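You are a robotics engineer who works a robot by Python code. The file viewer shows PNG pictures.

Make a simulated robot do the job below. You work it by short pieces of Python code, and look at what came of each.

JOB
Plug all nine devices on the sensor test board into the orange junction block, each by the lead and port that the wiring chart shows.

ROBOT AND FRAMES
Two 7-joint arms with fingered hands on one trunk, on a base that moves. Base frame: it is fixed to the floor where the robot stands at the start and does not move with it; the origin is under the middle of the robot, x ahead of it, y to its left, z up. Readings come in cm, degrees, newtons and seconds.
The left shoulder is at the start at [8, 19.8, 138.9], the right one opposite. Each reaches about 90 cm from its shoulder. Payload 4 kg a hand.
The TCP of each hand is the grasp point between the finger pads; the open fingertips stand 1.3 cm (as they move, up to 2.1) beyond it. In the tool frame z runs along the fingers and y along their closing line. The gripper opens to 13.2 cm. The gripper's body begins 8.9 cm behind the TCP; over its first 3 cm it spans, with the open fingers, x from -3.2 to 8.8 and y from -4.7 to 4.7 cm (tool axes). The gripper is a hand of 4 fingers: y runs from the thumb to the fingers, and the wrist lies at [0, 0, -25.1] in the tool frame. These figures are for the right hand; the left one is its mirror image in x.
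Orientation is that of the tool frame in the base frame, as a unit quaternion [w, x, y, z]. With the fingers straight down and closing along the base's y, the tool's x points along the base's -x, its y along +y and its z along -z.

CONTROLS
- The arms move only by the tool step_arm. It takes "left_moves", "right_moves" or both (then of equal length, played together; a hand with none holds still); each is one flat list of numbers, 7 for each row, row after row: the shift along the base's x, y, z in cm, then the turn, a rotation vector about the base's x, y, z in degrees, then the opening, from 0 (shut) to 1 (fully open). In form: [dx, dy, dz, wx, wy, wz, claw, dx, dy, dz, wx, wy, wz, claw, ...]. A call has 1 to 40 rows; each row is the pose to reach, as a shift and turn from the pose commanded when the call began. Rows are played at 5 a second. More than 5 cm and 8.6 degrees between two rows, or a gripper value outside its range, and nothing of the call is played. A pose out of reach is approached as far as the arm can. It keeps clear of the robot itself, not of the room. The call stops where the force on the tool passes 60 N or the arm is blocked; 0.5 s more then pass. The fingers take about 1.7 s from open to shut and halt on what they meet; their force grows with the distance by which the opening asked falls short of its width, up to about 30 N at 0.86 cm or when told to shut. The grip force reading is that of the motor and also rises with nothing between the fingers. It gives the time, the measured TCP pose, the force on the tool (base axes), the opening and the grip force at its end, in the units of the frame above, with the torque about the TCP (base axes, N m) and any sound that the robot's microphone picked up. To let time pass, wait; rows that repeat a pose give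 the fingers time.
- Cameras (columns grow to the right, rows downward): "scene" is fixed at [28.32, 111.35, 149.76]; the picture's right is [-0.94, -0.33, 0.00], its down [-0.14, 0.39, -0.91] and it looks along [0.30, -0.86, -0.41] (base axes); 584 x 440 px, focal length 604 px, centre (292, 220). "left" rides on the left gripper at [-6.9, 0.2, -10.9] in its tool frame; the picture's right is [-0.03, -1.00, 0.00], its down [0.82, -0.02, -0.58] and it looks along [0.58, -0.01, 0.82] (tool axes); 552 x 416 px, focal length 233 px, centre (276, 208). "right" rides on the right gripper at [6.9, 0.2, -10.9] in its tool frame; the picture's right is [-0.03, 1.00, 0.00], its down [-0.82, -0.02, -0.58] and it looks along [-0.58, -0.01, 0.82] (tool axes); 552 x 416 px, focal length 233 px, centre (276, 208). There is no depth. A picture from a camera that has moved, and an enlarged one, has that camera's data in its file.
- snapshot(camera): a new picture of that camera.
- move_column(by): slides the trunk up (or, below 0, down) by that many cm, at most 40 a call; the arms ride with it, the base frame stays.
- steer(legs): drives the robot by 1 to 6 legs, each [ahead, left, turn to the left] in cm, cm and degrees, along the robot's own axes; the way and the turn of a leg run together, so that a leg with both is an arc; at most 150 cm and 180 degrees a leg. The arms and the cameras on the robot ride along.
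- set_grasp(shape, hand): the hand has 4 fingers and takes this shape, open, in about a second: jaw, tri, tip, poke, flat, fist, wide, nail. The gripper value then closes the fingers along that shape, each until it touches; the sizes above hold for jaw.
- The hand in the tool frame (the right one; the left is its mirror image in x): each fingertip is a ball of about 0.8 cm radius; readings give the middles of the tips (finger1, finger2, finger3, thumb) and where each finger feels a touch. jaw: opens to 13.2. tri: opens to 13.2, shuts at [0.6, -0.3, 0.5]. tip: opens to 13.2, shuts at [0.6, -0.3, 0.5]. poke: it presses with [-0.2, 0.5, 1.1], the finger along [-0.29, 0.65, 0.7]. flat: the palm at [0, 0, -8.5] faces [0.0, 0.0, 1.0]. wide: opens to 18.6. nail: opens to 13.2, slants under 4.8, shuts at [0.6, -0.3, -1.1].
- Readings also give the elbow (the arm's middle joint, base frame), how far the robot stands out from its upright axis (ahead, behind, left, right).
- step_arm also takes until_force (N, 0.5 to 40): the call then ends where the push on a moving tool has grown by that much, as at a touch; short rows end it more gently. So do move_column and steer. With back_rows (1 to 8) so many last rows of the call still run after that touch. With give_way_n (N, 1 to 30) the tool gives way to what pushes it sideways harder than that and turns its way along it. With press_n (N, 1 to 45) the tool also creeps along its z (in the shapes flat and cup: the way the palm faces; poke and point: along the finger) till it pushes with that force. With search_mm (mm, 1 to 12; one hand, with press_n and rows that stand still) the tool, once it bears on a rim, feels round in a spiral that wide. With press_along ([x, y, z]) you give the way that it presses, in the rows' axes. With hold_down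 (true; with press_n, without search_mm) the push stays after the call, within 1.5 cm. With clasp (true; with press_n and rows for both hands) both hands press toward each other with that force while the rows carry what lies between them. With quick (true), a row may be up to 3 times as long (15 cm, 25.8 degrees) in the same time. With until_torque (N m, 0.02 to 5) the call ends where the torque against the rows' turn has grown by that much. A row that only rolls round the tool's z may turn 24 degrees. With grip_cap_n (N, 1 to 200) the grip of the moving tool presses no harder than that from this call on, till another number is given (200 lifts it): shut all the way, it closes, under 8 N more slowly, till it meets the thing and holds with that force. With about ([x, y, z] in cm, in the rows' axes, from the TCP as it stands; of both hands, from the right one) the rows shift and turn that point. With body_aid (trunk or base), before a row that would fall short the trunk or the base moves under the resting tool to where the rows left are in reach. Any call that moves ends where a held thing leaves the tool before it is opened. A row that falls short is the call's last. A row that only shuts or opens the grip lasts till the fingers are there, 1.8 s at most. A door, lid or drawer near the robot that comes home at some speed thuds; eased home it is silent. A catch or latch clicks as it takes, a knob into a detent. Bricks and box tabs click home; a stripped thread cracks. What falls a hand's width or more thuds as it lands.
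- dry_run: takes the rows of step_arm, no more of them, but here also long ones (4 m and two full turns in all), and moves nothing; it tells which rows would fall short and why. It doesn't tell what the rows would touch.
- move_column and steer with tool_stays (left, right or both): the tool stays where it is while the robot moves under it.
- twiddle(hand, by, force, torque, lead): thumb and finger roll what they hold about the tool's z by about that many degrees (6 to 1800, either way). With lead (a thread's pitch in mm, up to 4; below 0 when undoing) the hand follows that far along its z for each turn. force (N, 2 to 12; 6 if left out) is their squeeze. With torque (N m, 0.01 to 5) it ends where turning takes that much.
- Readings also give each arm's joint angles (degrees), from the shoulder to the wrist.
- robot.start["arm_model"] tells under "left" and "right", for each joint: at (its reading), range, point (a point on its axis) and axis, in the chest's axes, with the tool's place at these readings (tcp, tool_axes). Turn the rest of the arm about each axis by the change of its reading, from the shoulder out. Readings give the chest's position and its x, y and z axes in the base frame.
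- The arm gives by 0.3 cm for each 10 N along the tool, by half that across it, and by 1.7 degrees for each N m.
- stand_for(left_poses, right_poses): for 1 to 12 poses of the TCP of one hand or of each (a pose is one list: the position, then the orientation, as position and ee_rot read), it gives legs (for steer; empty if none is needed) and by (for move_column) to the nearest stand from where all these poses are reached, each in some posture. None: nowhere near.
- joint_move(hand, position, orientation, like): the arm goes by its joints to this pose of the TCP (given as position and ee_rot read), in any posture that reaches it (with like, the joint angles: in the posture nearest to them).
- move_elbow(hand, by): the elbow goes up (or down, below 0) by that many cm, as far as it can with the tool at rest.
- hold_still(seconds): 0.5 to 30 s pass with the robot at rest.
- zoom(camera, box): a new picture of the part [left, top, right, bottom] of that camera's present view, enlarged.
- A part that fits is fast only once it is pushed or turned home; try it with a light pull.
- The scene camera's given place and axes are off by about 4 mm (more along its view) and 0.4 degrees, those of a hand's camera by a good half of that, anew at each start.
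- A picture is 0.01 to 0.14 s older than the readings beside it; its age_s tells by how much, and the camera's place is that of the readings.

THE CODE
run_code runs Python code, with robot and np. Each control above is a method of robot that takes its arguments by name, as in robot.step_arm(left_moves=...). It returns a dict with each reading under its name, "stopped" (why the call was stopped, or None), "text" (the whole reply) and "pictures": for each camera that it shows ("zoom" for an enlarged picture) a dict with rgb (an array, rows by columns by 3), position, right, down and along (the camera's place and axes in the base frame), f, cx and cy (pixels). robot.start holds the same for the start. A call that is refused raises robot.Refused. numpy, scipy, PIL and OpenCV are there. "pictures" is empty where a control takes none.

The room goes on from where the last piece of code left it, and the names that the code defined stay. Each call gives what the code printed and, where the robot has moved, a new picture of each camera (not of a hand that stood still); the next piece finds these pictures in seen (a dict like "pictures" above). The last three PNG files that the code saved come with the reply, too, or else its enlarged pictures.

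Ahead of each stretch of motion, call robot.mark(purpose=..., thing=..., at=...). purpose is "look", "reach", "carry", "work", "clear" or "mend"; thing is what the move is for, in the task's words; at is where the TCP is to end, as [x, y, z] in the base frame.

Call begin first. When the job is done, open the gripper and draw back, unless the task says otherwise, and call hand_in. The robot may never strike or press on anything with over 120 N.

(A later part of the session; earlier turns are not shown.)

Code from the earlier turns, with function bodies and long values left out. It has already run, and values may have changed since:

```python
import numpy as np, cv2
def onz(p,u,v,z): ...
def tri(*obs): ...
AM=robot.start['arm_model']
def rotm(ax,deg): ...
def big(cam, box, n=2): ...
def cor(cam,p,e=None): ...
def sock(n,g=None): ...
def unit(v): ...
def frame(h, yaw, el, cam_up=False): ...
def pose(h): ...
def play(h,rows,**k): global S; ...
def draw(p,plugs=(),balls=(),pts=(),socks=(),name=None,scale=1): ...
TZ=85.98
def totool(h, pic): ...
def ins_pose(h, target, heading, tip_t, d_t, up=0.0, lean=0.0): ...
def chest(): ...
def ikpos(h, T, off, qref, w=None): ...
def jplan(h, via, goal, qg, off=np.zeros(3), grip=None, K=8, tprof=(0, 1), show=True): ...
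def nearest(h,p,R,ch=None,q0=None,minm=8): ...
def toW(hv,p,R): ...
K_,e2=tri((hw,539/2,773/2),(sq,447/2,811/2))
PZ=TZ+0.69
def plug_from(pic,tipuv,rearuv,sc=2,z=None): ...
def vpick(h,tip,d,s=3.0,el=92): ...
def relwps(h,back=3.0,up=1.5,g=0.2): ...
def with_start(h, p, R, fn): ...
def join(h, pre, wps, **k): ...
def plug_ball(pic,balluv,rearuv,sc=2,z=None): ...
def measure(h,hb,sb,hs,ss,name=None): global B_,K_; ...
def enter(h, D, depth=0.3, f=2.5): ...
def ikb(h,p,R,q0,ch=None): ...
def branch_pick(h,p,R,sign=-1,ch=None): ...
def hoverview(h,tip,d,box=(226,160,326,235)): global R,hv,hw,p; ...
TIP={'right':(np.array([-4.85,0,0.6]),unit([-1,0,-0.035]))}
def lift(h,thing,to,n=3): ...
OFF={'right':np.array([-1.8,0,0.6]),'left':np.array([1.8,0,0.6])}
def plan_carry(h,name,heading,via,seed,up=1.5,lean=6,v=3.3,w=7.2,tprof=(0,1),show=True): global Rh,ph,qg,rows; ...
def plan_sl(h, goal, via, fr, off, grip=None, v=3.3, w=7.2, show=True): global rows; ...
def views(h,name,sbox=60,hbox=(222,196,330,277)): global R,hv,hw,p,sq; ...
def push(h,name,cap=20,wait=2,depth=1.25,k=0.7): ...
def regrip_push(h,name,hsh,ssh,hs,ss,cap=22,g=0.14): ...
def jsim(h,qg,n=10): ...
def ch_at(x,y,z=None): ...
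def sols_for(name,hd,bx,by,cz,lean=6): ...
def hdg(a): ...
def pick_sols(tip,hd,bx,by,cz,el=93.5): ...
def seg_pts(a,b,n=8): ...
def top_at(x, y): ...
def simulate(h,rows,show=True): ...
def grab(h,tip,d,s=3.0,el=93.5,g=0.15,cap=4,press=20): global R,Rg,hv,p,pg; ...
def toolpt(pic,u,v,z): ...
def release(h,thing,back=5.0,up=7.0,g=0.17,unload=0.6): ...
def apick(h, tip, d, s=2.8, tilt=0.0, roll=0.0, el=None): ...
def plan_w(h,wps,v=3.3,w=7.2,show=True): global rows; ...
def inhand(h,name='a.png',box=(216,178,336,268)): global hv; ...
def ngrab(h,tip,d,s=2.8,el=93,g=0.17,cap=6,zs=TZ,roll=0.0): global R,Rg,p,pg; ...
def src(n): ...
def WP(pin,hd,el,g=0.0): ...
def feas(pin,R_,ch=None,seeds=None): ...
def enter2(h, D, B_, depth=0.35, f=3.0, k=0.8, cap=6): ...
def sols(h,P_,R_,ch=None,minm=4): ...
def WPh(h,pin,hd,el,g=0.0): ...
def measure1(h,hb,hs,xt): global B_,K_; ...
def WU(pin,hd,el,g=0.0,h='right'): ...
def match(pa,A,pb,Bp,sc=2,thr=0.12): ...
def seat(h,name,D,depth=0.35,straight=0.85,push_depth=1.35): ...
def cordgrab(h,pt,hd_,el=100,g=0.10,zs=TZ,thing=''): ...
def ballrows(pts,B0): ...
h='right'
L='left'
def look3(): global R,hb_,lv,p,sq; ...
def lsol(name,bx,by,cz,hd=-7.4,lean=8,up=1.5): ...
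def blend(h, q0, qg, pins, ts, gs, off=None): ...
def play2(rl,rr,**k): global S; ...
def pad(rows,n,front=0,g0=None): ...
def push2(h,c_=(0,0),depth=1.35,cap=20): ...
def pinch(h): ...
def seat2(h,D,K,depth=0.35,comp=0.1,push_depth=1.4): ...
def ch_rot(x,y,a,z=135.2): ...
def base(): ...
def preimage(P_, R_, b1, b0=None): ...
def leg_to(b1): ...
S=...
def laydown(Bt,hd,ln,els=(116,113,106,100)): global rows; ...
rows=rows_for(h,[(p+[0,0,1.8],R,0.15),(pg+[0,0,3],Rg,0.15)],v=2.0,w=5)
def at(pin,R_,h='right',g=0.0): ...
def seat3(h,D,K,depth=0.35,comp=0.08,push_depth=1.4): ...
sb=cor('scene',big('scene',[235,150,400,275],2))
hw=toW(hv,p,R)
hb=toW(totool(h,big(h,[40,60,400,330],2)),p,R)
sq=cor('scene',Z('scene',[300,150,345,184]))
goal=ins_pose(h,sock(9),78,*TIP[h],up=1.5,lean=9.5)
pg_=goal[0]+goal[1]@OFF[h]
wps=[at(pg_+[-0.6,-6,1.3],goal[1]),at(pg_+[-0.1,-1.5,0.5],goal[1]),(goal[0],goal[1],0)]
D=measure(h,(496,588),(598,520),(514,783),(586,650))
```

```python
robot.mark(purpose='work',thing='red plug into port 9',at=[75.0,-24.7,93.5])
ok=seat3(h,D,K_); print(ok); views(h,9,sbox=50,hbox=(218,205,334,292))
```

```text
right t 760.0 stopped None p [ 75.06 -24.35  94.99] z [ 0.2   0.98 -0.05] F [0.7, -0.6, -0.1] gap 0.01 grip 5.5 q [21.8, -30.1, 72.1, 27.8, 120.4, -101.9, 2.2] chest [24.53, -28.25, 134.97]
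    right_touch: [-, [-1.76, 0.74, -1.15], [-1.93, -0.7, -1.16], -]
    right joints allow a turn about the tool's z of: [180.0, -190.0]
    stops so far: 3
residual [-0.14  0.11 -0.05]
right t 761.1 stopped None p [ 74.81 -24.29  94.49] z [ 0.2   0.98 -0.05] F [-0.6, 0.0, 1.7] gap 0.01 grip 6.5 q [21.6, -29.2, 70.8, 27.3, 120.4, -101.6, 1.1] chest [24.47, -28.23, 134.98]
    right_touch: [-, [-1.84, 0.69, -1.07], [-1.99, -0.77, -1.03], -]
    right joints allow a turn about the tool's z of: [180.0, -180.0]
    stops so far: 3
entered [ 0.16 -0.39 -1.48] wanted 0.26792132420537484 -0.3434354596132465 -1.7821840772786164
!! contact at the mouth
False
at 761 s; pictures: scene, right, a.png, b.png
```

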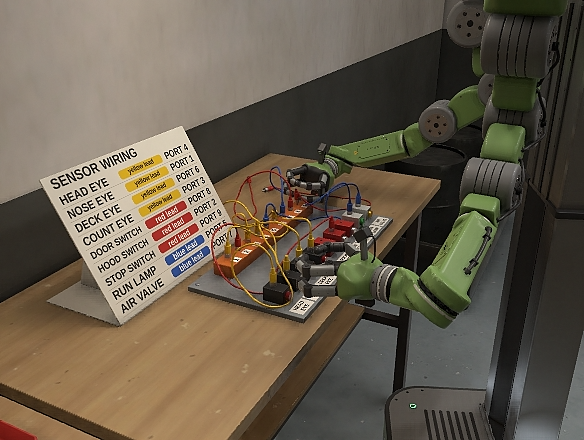

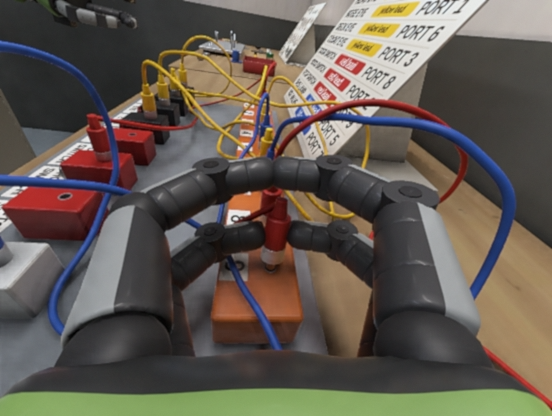

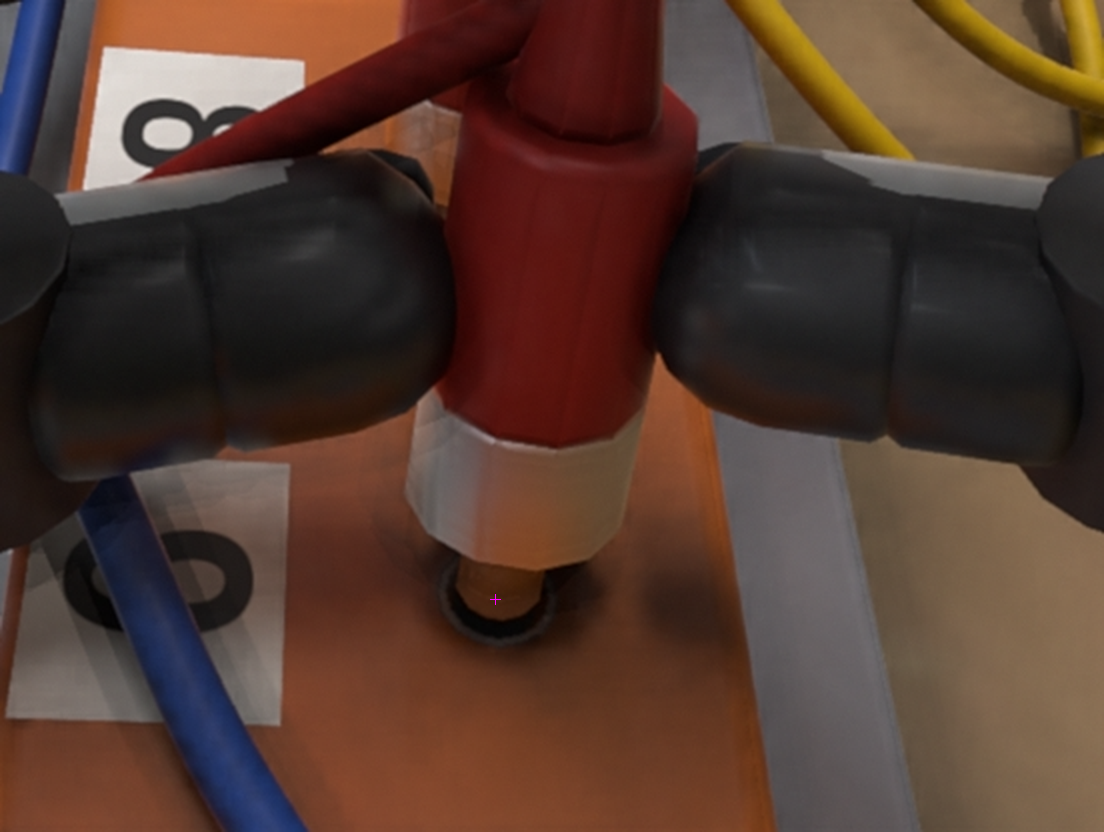

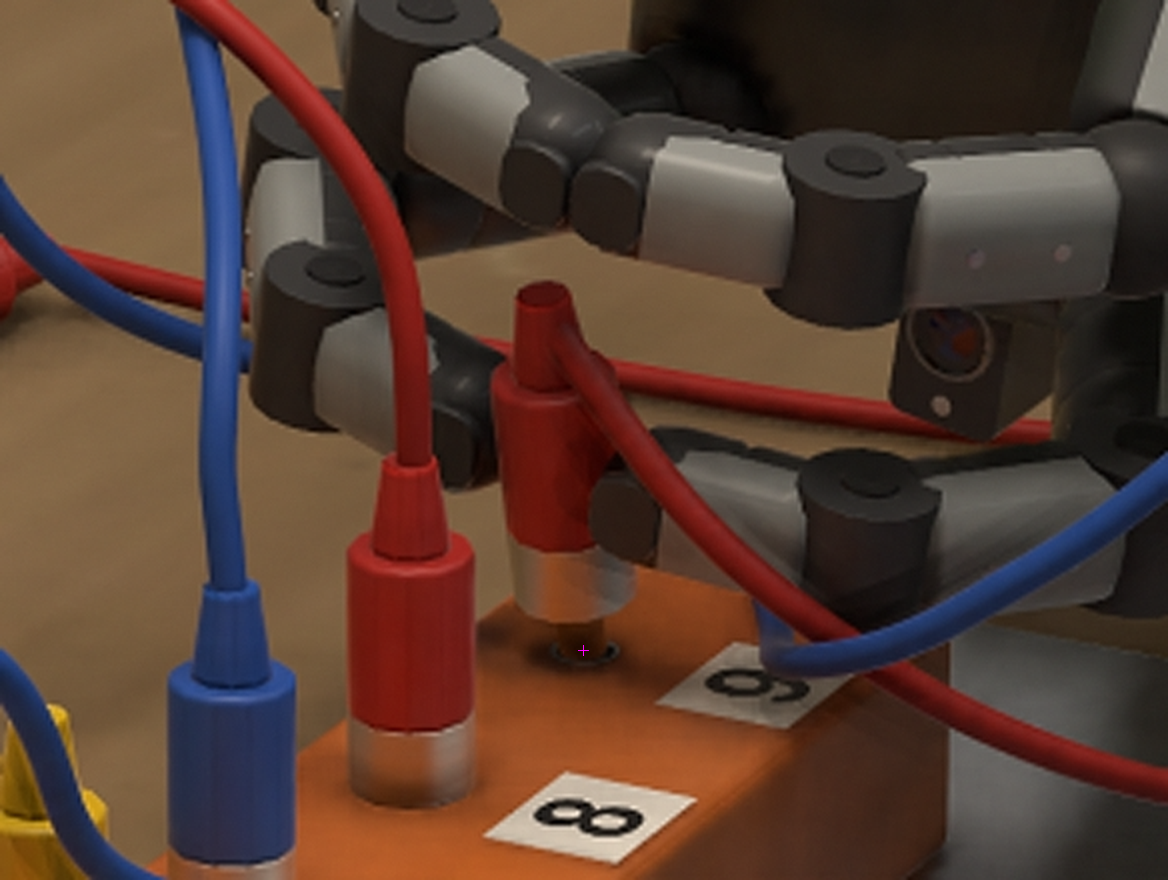

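```python
c_=K_-pinch(h); print(c_); c_[2]=0
p0=pose(h)[0]
play(h,[[c_[0]*a,c_[1]*a,-z,0,0,0,0] for a,z in ((0.3,0.05),(0.55,0.2),(0.8,0.35),(1.0,0.45))],until_force=4.5)
print(pose(h)[0]-p0,K_-pinch(h)); views(h,9,sbox=50,hbox=(218,205,334,292))
```

```text
[ 0.01 -0.38 -2.53]
right t 762.3 stopped None p [ 74.87 -24.7   93.93] z [ 0.2   0.98 -0.06] F [-1.6, 0.6, 4.8] gap 0.01 grip 5.8 q [22.3, -28.4, 69.9, 26.8, 120.6, -102.5, 0.9] chest [24.49, -28.1, 134.99]
    right_touch: [-, [-1.7, 0.65, -1.1], [-1.97, -0.67, -0.99], -]
    right joints allow a turn about the tool's z of: [180.0, -180.0]
    stops so far: 3
[ 0.06 -0.41 -0.56] [-0.05  0.03 -1.97]
at 762 s; pictures: scene, right, a.png, b.png
```

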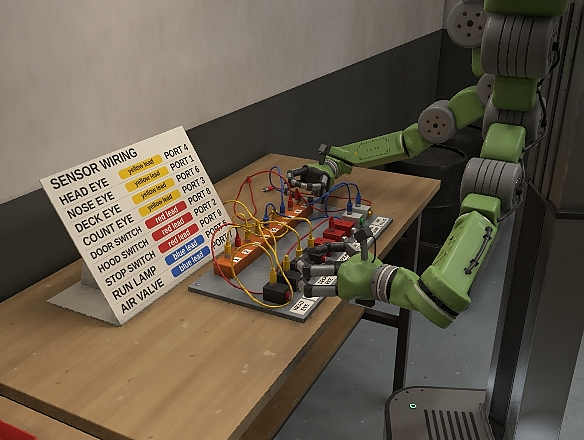

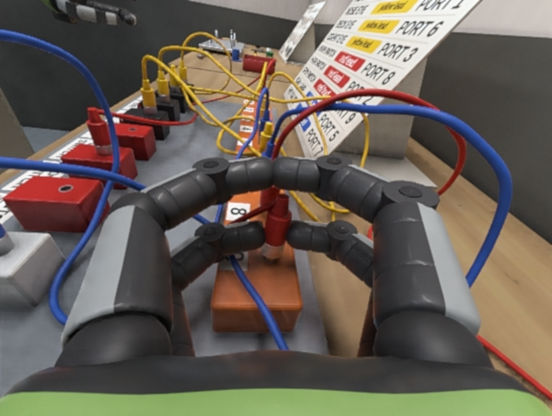

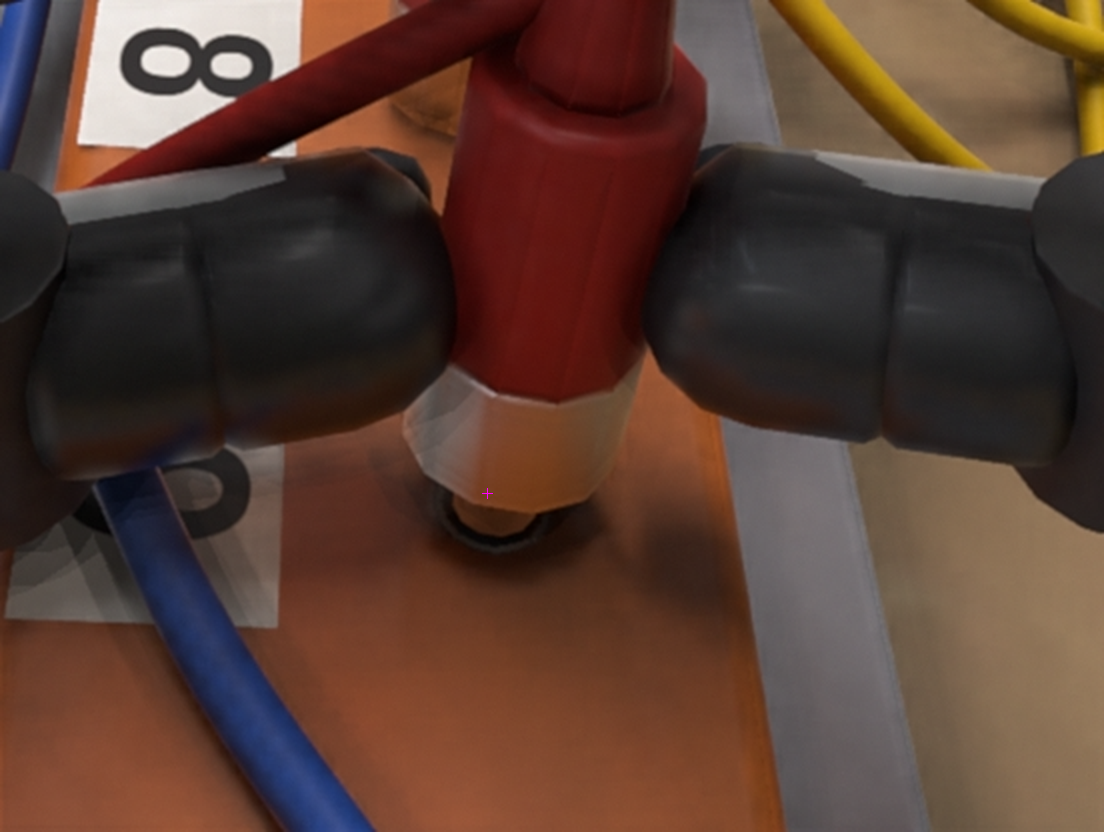

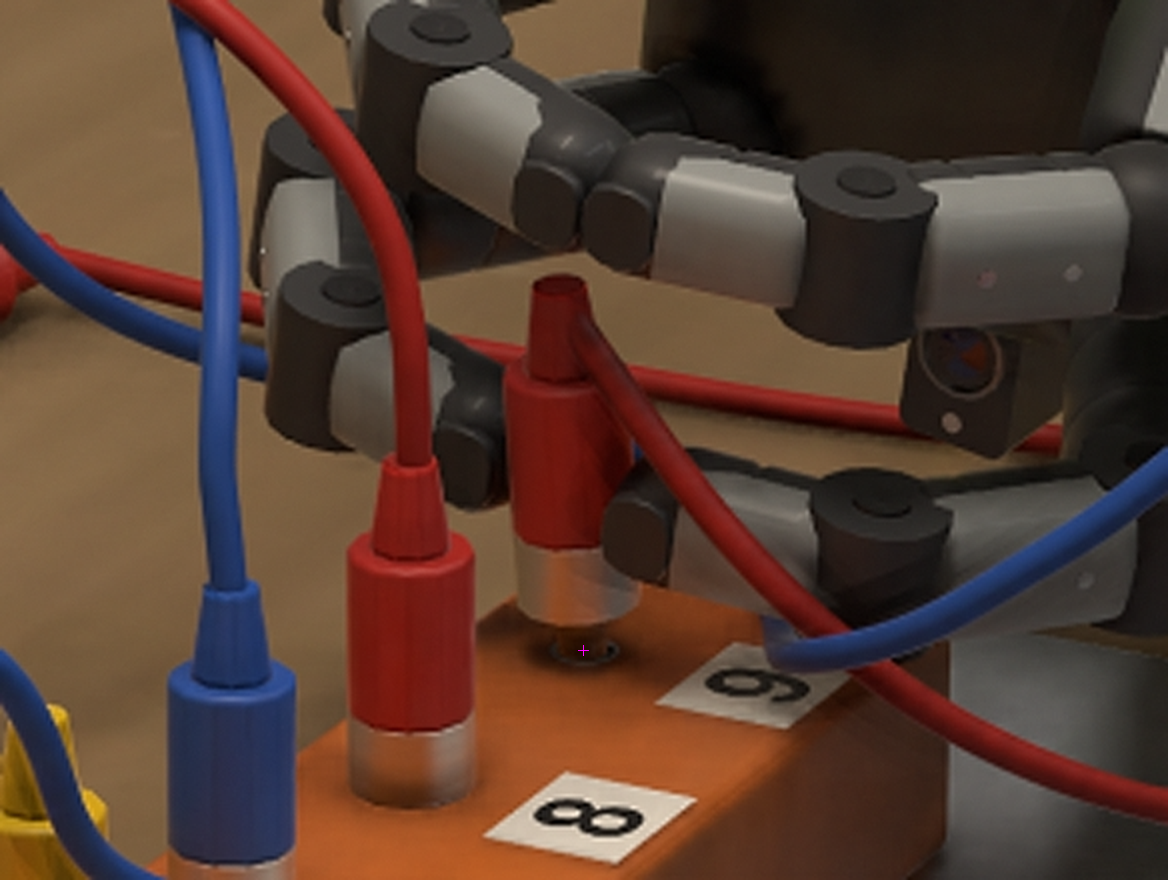

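```python
robot.mark(purpose='mend',thing='red plug in port 9: grip higher',at=[75.1,-24.7,94.7])
p,R=pose(h); pin=pinch(h); offp=R.T@(pin-p); print(offp)
R2=rotm(R[:,2],8.0)@R; tgt=np.array([K_[0]+0.1,K_[1]+0.05,92.9]); P2=tgt-R2@offp; m=P2-p; rv=R[:,2]*8.0; print(m)
play(h,[[0,0,0.12,0,0,0,0.135],[*(m*0.5),*(rv*0.5),0.135],[*m,*rv,0.135],[*m,*rv,0],[*m,*rv,0],[*m,*rv,0]],grip_cap_n=20)
print(S[h+'_fingertips'],K_-pinch(h)); views(h,9,sbox=50,hbox=(218,205,334,292))
```

```text
[-1.81 -0.02 -1.1 ]
[0.3  0.03 0.72]
right t 765.2 stopped None p [ 75.2  -24.68  94.48] z [ 0.2   0.98 -0.06] F [0.3, -0.2, 0.6] gap 0.01 grip 20.5 q [22.3, -28.8, 71.8, 25.6, 120.4, -102.3, 9.0] chest [24.42, -28.14, 134.98]
    right_touch: [-, [-1.54, 0.69, -0.62], [-1.98, -0.7, -0.65], -]
    right joints allow a turn about the tool's z of: [170.0, -190.0]
    stops so far: 3
[[1.82, 0.52, -0.87], [-1.81, 1.18, -1.13], [-1.84, -1.22, -1.13], [1.92, -0.42, -0.99]] [-0.14 -0.05 -2.49]
at 765 s; pictures: scene, right, a.png, b.png
```

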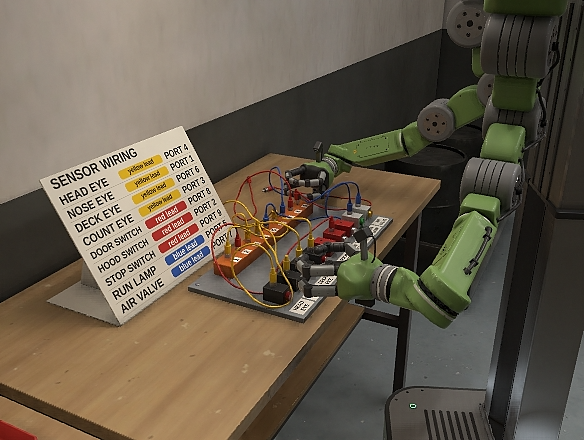

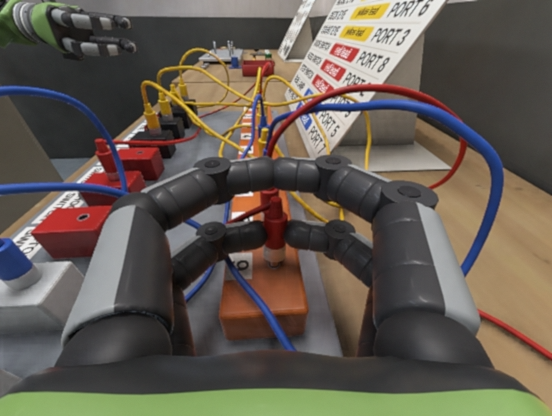

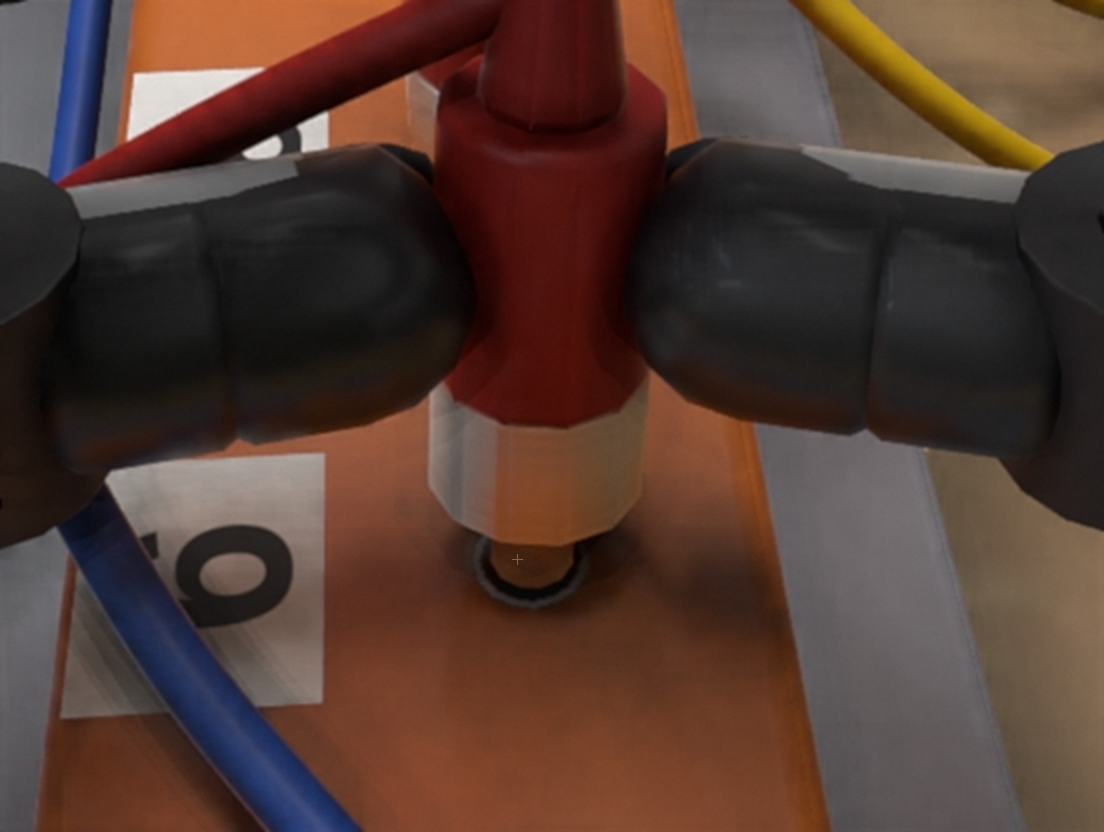

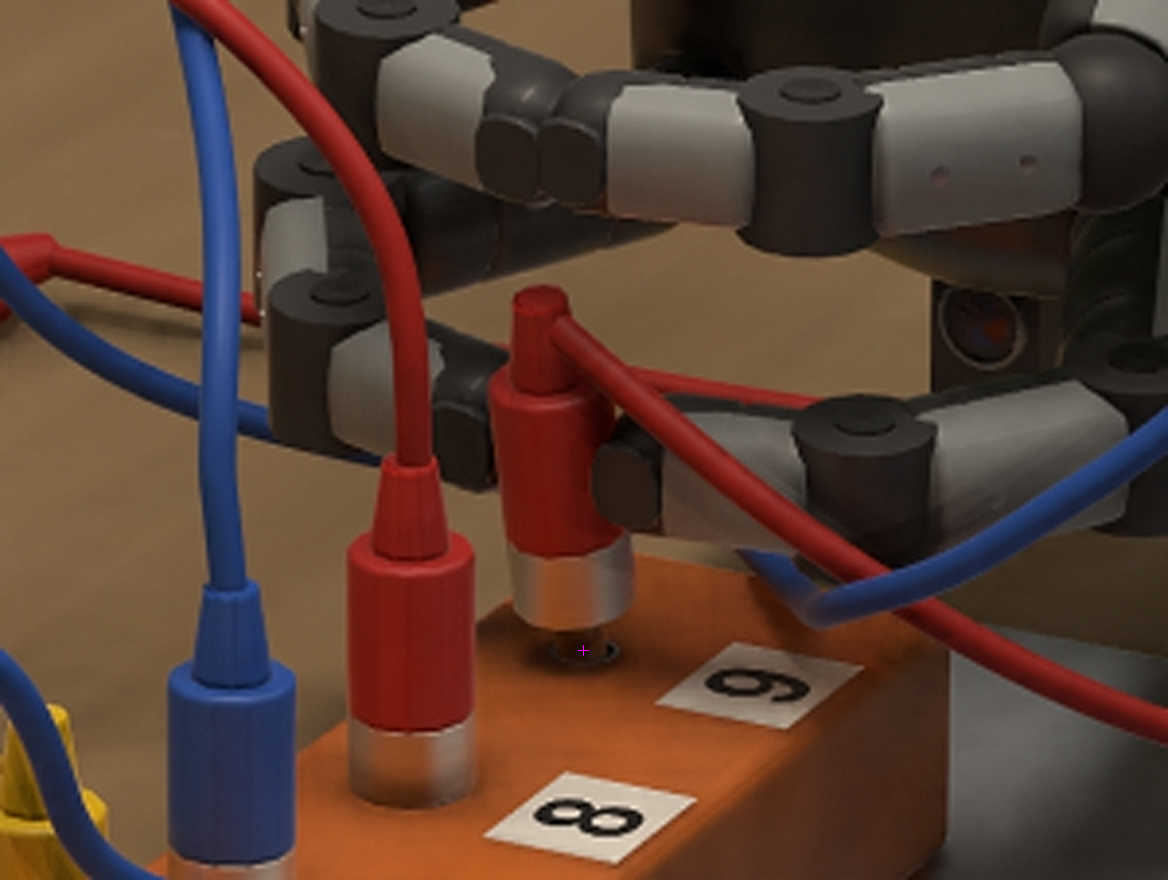

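```python
top,e=tri((hw,552/2,108/2),(sq,551/2,384/2)); cc=p+R@np.array([-1.76,0,-0.63]); print(top,e,cc,K_,(top-K_)*(cc[2]-K_[2])/(top[2]-K_[2]))
c_=(K_-cc)[:2]*0.85; print(c_)
robot.mark(purpose='work',thing='red plug into port 9',at=[75.0,-25.1,93.6])
ok=push2(h,c_,depth=1.25); print(ok); views(h,9,sbox=50,hbox=(218,205,334,292))
```

```text
[ 75.08 -25.31  93.57] [0.06, 0.06] [ 75.1  -25.41  92.76] [ 74.85 -25.9   90.23] [0.17 0.45 2.53]
[-0.21 -0.42]
right t 767.3 stopped None p [ 75.03 -25.04  93.79] z [ 0.2   0.98 -0.05] F [-0.4, 1.5, 8.3] gap 0.01 grip 19.9 q [22.9, -27.6, 70.0, 25.0, 120.7, -103.0, 7.9] chest [24.48, -28.21, 134.95]
    right_touch: [-, [-1.81, 0.66, -0.63], [-2.03, -0.71, -0.71], -]
    right joints allow a turn about the tool's z of: [170.0, -190.0]
    heard: snap
    stops so far: 3
moved [-0.17 -0.36 -0.69]
True
at 767 s; pictures: scene, right, a.png, b.png
```

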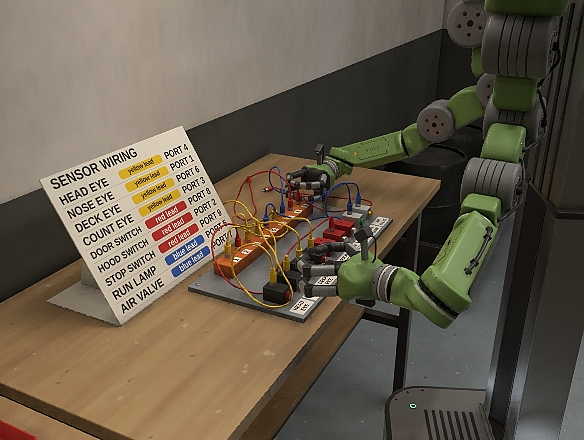

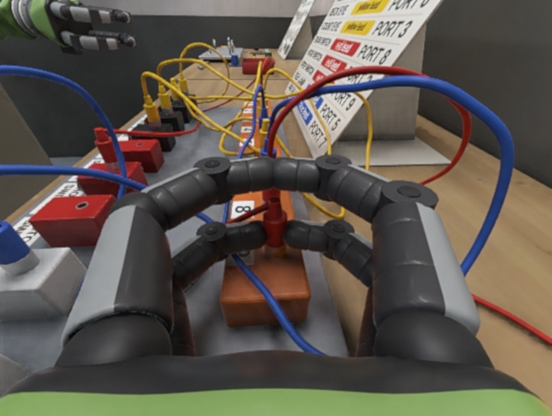

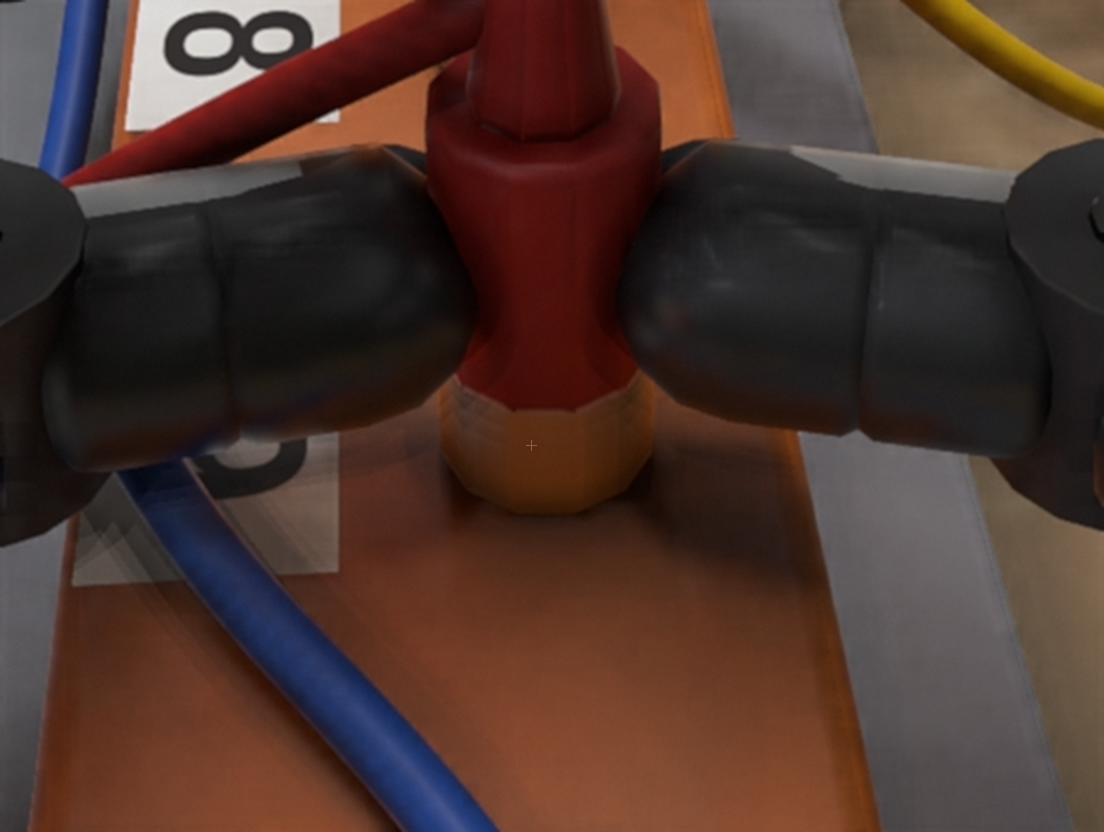

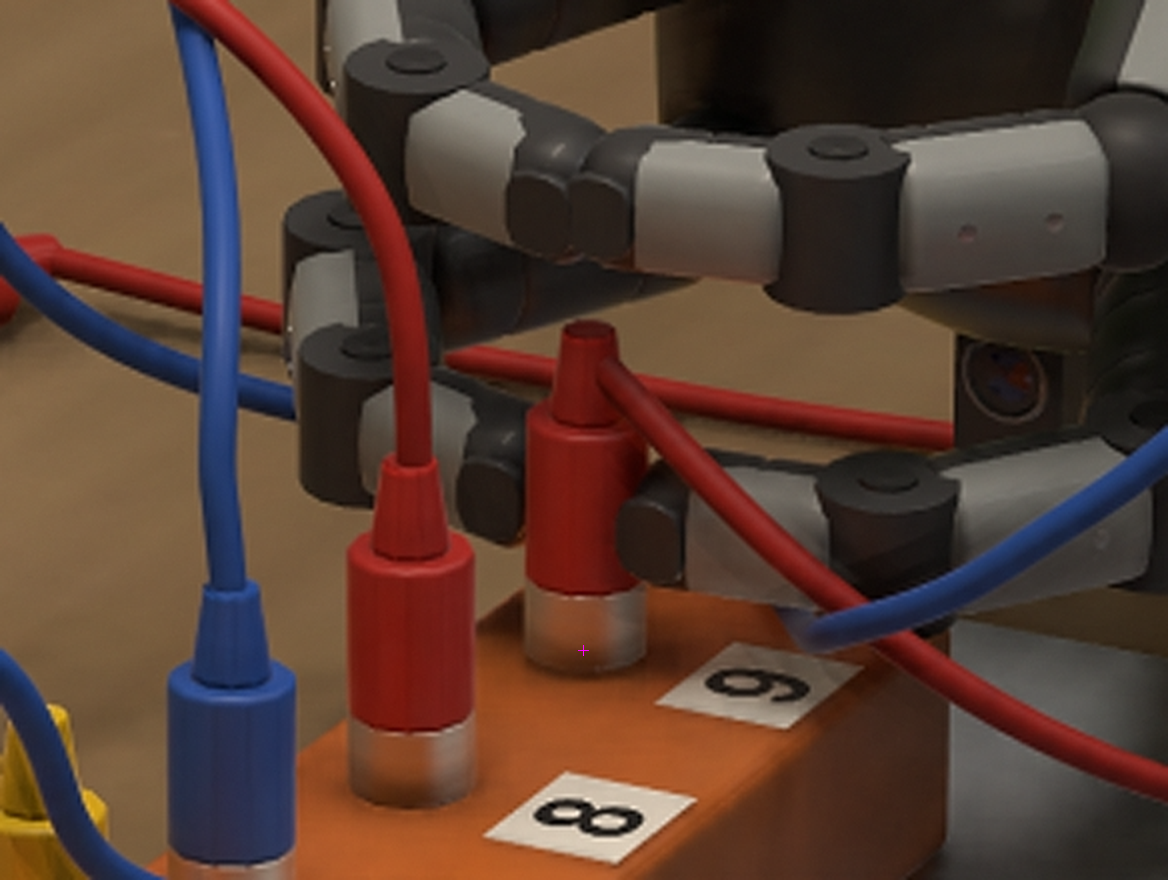

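```python
p,R=pose(h); f_=unit([R[0,2],R[1,2],0])
robot.mark(purpose='clear',thing='red plug in port 9',at=list(map(float,p-f_*10+[0,0,3.5])))
g=0.16
play(h,[[0,0,0.4,0,0,0,g]]*2+[[*(-f_*b_+[0,0,z_]),0,0,0,g] for b_,z_ in((0.8,0.6),(2.5,0.9),(5,1.5),(7.5,2.4),(9.3,3.2),(10,3.5))])
sb=cor('scene',big('scene',[215,145,400,284],2)); draw(sb,pts=[sock('DOOR'),sock('STOP')],name='b.png')
p,R=pose(h); hb=toW(totool(h,big(h,[0,0,552,416],2)),p,R); draw(hb,name='a.png')
```

```text
right t 769.2 stopped None p [ 73.02 -35.06  96.86] z [ 0.2   0.98 -0.06] F [0.2, 0.2, 0.2] gap 2.13 grip 0.1 q [40.2, -30.6, 77.3, 24.6, 127.6, -127.1, 23.5] chest [24.58, -28.17, 135.02]
    right joints allow a turn about the tool's z of: [150.0, -210.0]
    stops so far: 3
at 769 s; pictures: scene, right, b.png, a.png
```

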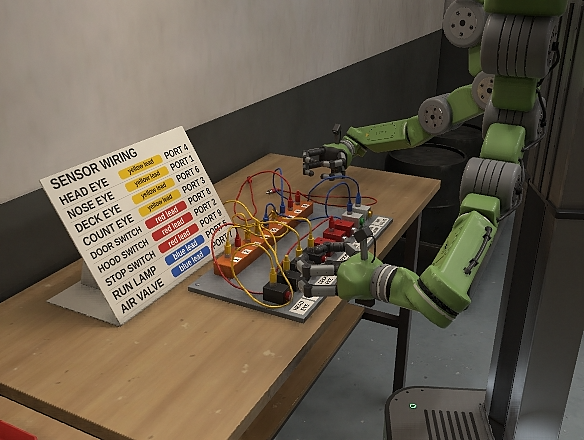

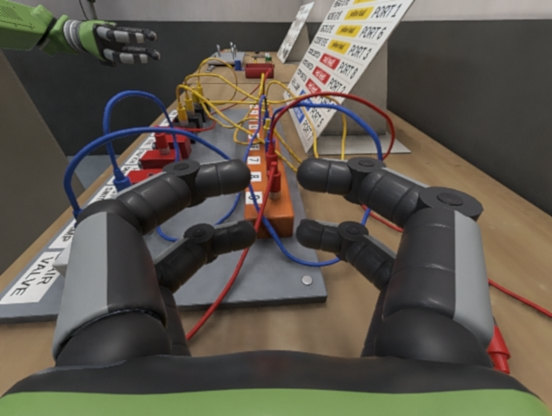

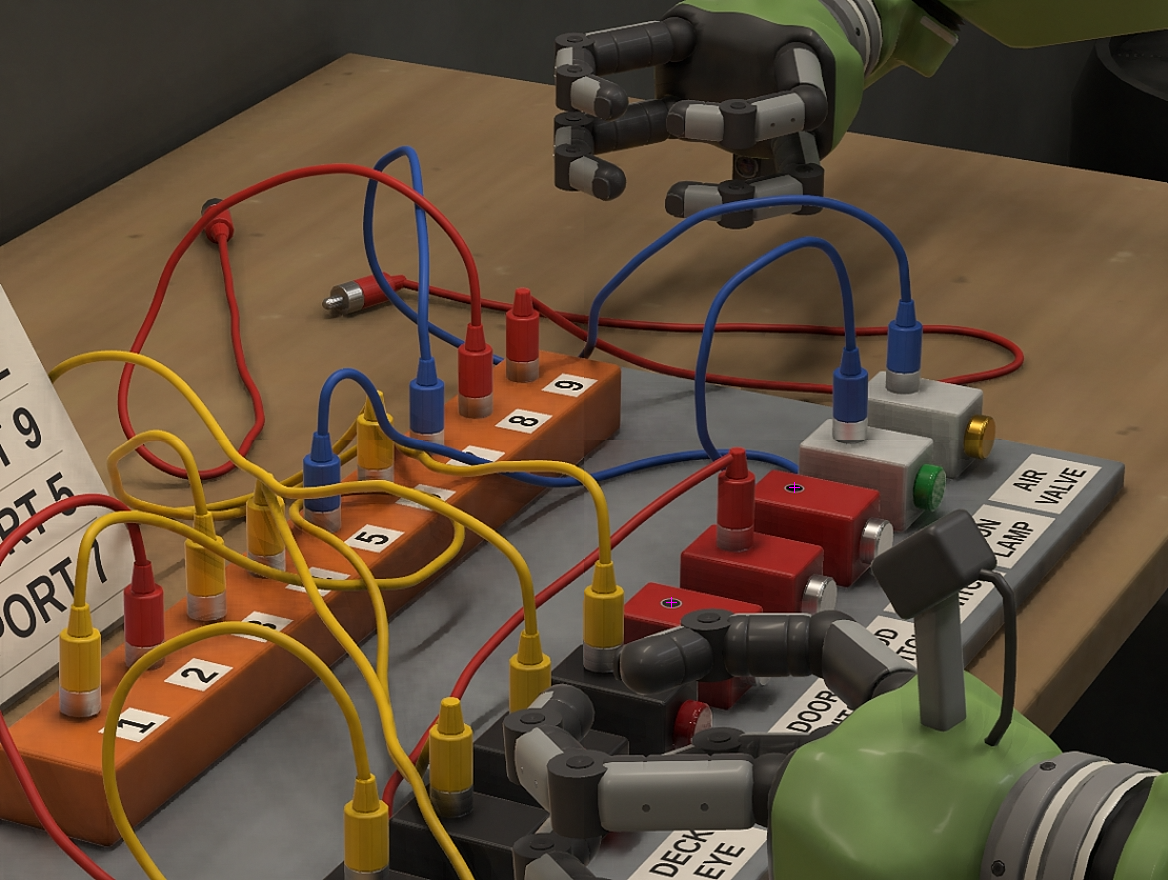

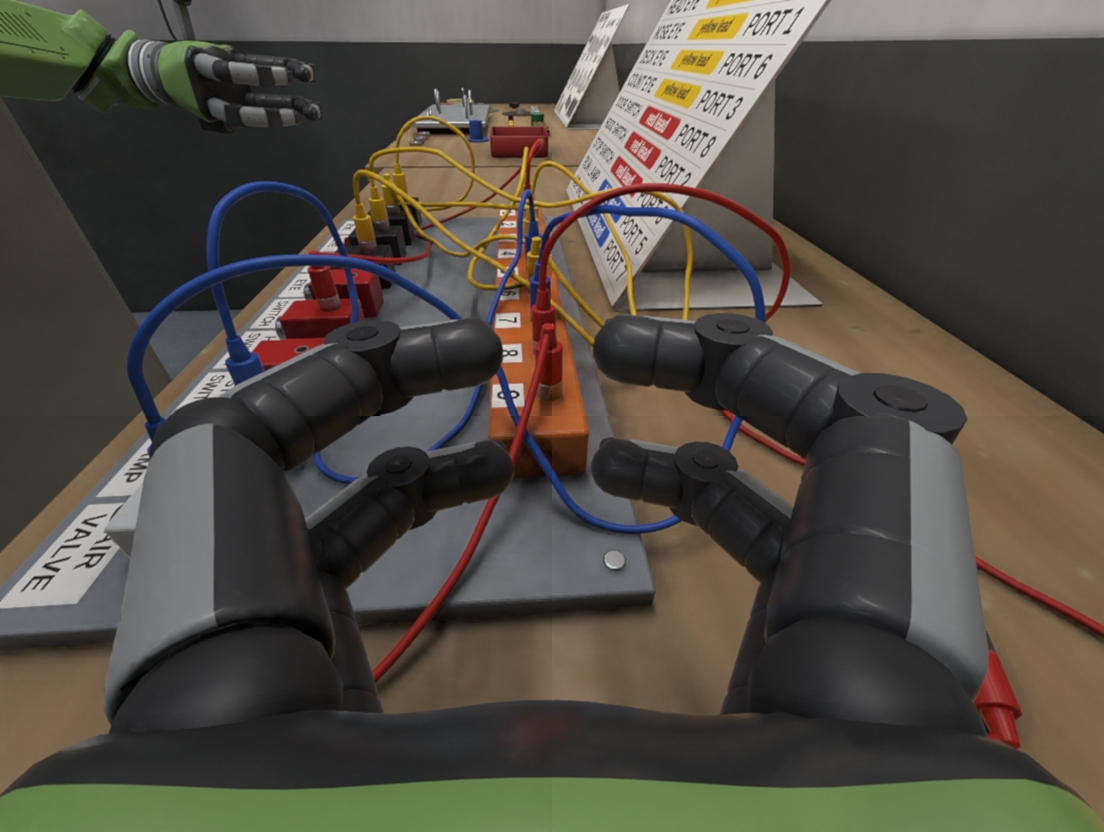

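```python
print('F',onz(sb,329,303,PZ),onz(sb,402,281,PZ),tri((sb,402,281),(hb,1005,740)))
for uv in [(440,291),(500,305),(570,320),(650,326),(800,328),(930,328),(1000,338),(1021,358),(985,376),(820,389),(700,380)]: print(uv,np.round(onz(sb,*uv,TZ+0.2),1))
print('R2b',onz(sb,212,208,PZ),onz(sb,221,240,PZ))
for uv in [(224,260),(229,290),(235,325),(242,360),(255,395),(259,420)]: print(uv,np.round(onz(sb,*uv,TZ+0.2),1))
print('hb',[np.round(onz(hb,*uv,TZ+0.2),1) for uv in [(1100,632),(1040,597),(980,562),(800,460),(735,420)]])
print(AM['left']['range'])
def chb(b,z=135.0):
    a=np.radians(b[2]); return np.array([b[0],b[1],z]),rotm(np.array([0,0,1.]),b[2])
def clear_leg(b):
    a=np.radians(b[2]); Rz=np.array([[np.cos(a),np.sin(a)],[-np.sin(a),np.cos(a)]]); out=[]
    for c in ((48,-64),(48,-67),(52,-64)):
        q=np.abs(Rz@(np.array(c)-b[:2]))-(27.5-9.4); out.append(np.linalg.norm(np.maximum(q,0))-9.4)
    return min(out)
Ft=onz(sb,329,303,PZ); Fd=unit(Ft-onz(sb,402,281,PZ))
gD=ins_pose(L,sock('DOOR'),-9.5,*TIP[L],up=0,lean=0); gS=ins_pose(L,sock('STOP'),-9.5,*TIP[L],up=0,lean=0)
pF=apick(L,Ft+Fd*.27,Fd,2.85,el=96)
for b in [(16,-52,-8),(14,-50,-15),(17,-52,0),(13,-52,-8),(11,-62,-8),(13,-63,-8)]:
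    b=np.array(b,float); print(b,'leg',round(clear_leg(b),1))
    for nm,g_ in (('DOOR',gD),('STOP',gS),('pickF',pF)):
        for z in (135,) if nm!='pickF' else (135,125):
            print('  ',nm,z,[np.round(q).astype(int).tolist() for q in sols(L,g_[0],g_[1],chb(b,z))][:2])
```

```text
F [ 88.7  -39.34  86.67] [ 86.57 -43.09  86.67] (array([ 86.59, -43.11,  86.68]), [0.02, 0.02])
(440, 291) [ 84.9 -43.7  86.2]
(500, 305) [ 81.7 -42.9  86.2]
(570, 320) [ 78.1 -42.2  86.2]
(650, 326) [ 74.5 -42.7  86.2]
(800, 328) [ 68.1 -44.8  86.2]
(930, 328) [ 62.6 -46.8  86.2]
(1000, 338) [ 59.3 -46.6  86.2]
(1021, 358) [ 57.9 -44.6  86.2]
(985, 376) [ 59.  -42.   86.2]
(820, 389) [ 65.4 -38.1  86.2]
(700, 380) [ 70.5 -37.4  86.2]
R2b [ 98.73 -49.27  86.67] [ 96.56 -45.29  86.67]
(224, 260) [ 95.9 -44.1  86.2]
(229, 290) [ 94.1 -40.5  86.2]
(235, 325) [ 92.1 -36.5  86.2]
(242, 360) [ 90.2 -32.8  86.2]
(255, 395) [ 88.1 -29.2  86.2]
(259, 420) [ 86.9 -26.7  86.2]
hb [array([ 94.3, -40.8,  86.2]), array([ 93.5, -39.1,  86.2]), array([ 92.5, -37.1,  86.2]), array([ 88.6, -29.6,  86.2]), array([ 86.8, -25.6,  86.2])]
[[-107.0, 107.0], [-66.0, 124.0], [-26.0, 95.0], [2.0, 147.0], [-164.0, 164.0], [-164.0, 164.0], [-172.0, 172.0]]
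[ 16. -52.  -8.] leg 5.9
   DOOR 135 [[74, -30, 59, 54, 105, -88, 21], [74, -8, 11, 91, 103, -91, 33]]
   STOP 135 [[65, -52, 60, 73, 102, -77, 17], [65, -38, 33, 93, 100, -79, 25]]
   pickF 135 []
   pickF 125 [[1, 57, 15, 18, 42, -113, 14]]
[ 14. -50. -15.] leg 9.0
   DOOR 135 [[81, -32, 60, 55, 105, -88, 21], [81, -21, 35, 76, 104, -90, 29]]
   STOP 135 [[72, -53, 60, 74, 102, -77, 16], [72, -39, 33, 94, 99, -78, 25]]
   pickF 135 []
   pickF 125 [[7, 57, 16, 18, 43, -113, 15]]
[ 17. -52.   0.] leg 3.5
   DOOR 135 [[62, -31, 58, 56, 103, -84, 21], [62, -9, 11, 91, 101, -87, 32]]
   STOP 135 [[52, -51, 58, 75, 100, -71, 16], [52, -37, 31, 95, 97, -73, 24]]
   pickF 135 []
   pickF 125 []
[ 13. -52.  -8.] leg 8.8
   DOOR 135 [[69, -26, 56, 53, 103, -83, 20], [69, -33, 88, 14, 107, -80, 5]]
   STOP 135 [[59, -48, 57, 73, 99, -70, 17], [59, -34, 31, 92, 96, -72, 25]]
   pickF 135 []
   pickF 125 []
[ 11. -62.  -8.] leg 9.4
   DOOR 135 [[73, 0, 45, 35, 105, -87, 18], [73, 14, 8, 68, 103, -89, 28]]
   STOP 135 [[67, -28, 57, 55, 102, -80, 20], [67, -36, 90, 15, 107, -78, 4]]
   pickF 135 []
   pickF 125 []
[ 13. -63.  -8.] leg 7.3
   DOOR 135 [[76, 0, 46, 34, 106, -90, 18], [76, 14, 8, 67, 105, -93, 28]]
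   STOP 135 [[71, -29, 58, 54, 104, -85, 21], [71, -8, 11, 90, 102, -88, 33]]
   pickF 135 []
   pickF 125 []
at 769 s; pictures: none, as the robot has not moved
```

```python
cp=np.array([93.65,-39.4,TZ+0.75]); chd=297
Rg=frame(h,chd,100,False); q0=np.array(S[h+'_joint angles'])
ss=sols(h,cp+[0,0,3]-Rg@OFF[h],Rg); print([np.round(q).tolist() for q in ss]); qg=ss[0]
pins=[(74.5,-40.5,97.5),(79,-44.5,99),(85.5,-45,98),(91,-42,94.5),(93.4,-39.7,91.0),tuple(cp+[0,0,2.6])]
ts=[0.08,0.3,0.6,0.87,1.0,1.0]
wps=blend(h,q0,qg,pins,ts,[0.16,0.14,0.12,0.1,0.1,0.1]); wps[-1]=at(pins[-1],Rg,g=0.1); wps[-2]=at(pins[-2],Rg,g=0.1)
for w_ in wps: print(np.round(w_[0],1),'z',np.round(w_[1][:,2],2),'x',np.round(w_[1][:,0],2))
print(plan_w(h,wps,v=3.0,w=7.2))
```

```text
[[12.0, 39.0, 26.0, 23.0, 46.0, -113.0, 14.0]]
[ 74.6 -39.1  99. ] z [ 0.28  0.94 -0.19] x [-0.09  0.22  0.97]
[ 79.  -42.6  99.9] z [ 0.27  0.83 -0.49] x [-0.17  0.54  0.82]
[ 85.2 -42.9  98.1] z [ 0.14  0.6  -0.79] x [-0.25  0.79  0.56]
[ 90.3 -40.1  94. ] z [-0.07  0.32 -0.95] x [-0.35  0.88  0.32]
[ 92.5 -38.   90.2] z [-0.08  0.15 -0.98] x [-0.45  0.88  0.17]
[ 92.8 -37.7  88.6] z [-0.08  0.15 -0.98] x [-0.45  0.88  0.17]
3 [ 75.4 -40.1  99.3] wrist [ 69. -63. 106.] elb [ 43. -48. 113.] [  45  -32   84   31  118 -127   23] 
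6 [ 80.1 -42.7  99.8] wrist [ 74. -63. 114.] elb [ 46. -50. 115.] [  41  -22   84   34  100 -125   23] 
9 [ 85.6 -42.9  97.9] wrist [ 82. -57. 118.] elb [ 53. -49. 116.] [  30   -3   74   29   81 -124   22] 
12 [ 90.3 -40.1  94. ] wrist [ 92. -48. 118.] elb [ 61. -46. 119.] [  18   25   51   19   61 -123   20] 
15 [ 92.8 -37.7  88.6] wrist [ 95. -42. 113.] elb [ 65. -43. 119.] [  12   39   28   19   45 -110   12] 
15 rows every row is in reach
True
at 769 s; pictures: scene
```

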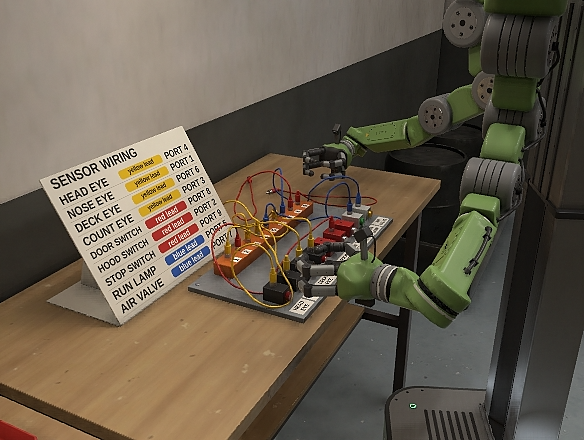

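```python
robot.mark(purpose='reach',thing="red lead of port 8, by its cord",at=[92.8,-37.7,86.0])
play(h,rows)
p,R=pose(h); hw=toW(totool(h,big(h,[156,90,396,270],2)),p,R); draw(hw,pts=[np.array([cp[0],cp[1],TZ+0.2])],name='a.png')
```

```text
right t 772.6 stopped None p [ 92.73 -37.56  88.45] z [-0.08  0.15 -0.98] F [0.3, -0.3, 0.3] gap 1.38 grip 0.1 q [11.3, 36.8, 31.5, 18.7, 45.3, -111.0, 12.8] chest [24.79, -28.06, 134.88]
    right joints allow a turn about the tool's z of: [160.0, -190.0]
    stops so far: 3
at 773 s; pictures: scene, right, a.png
```

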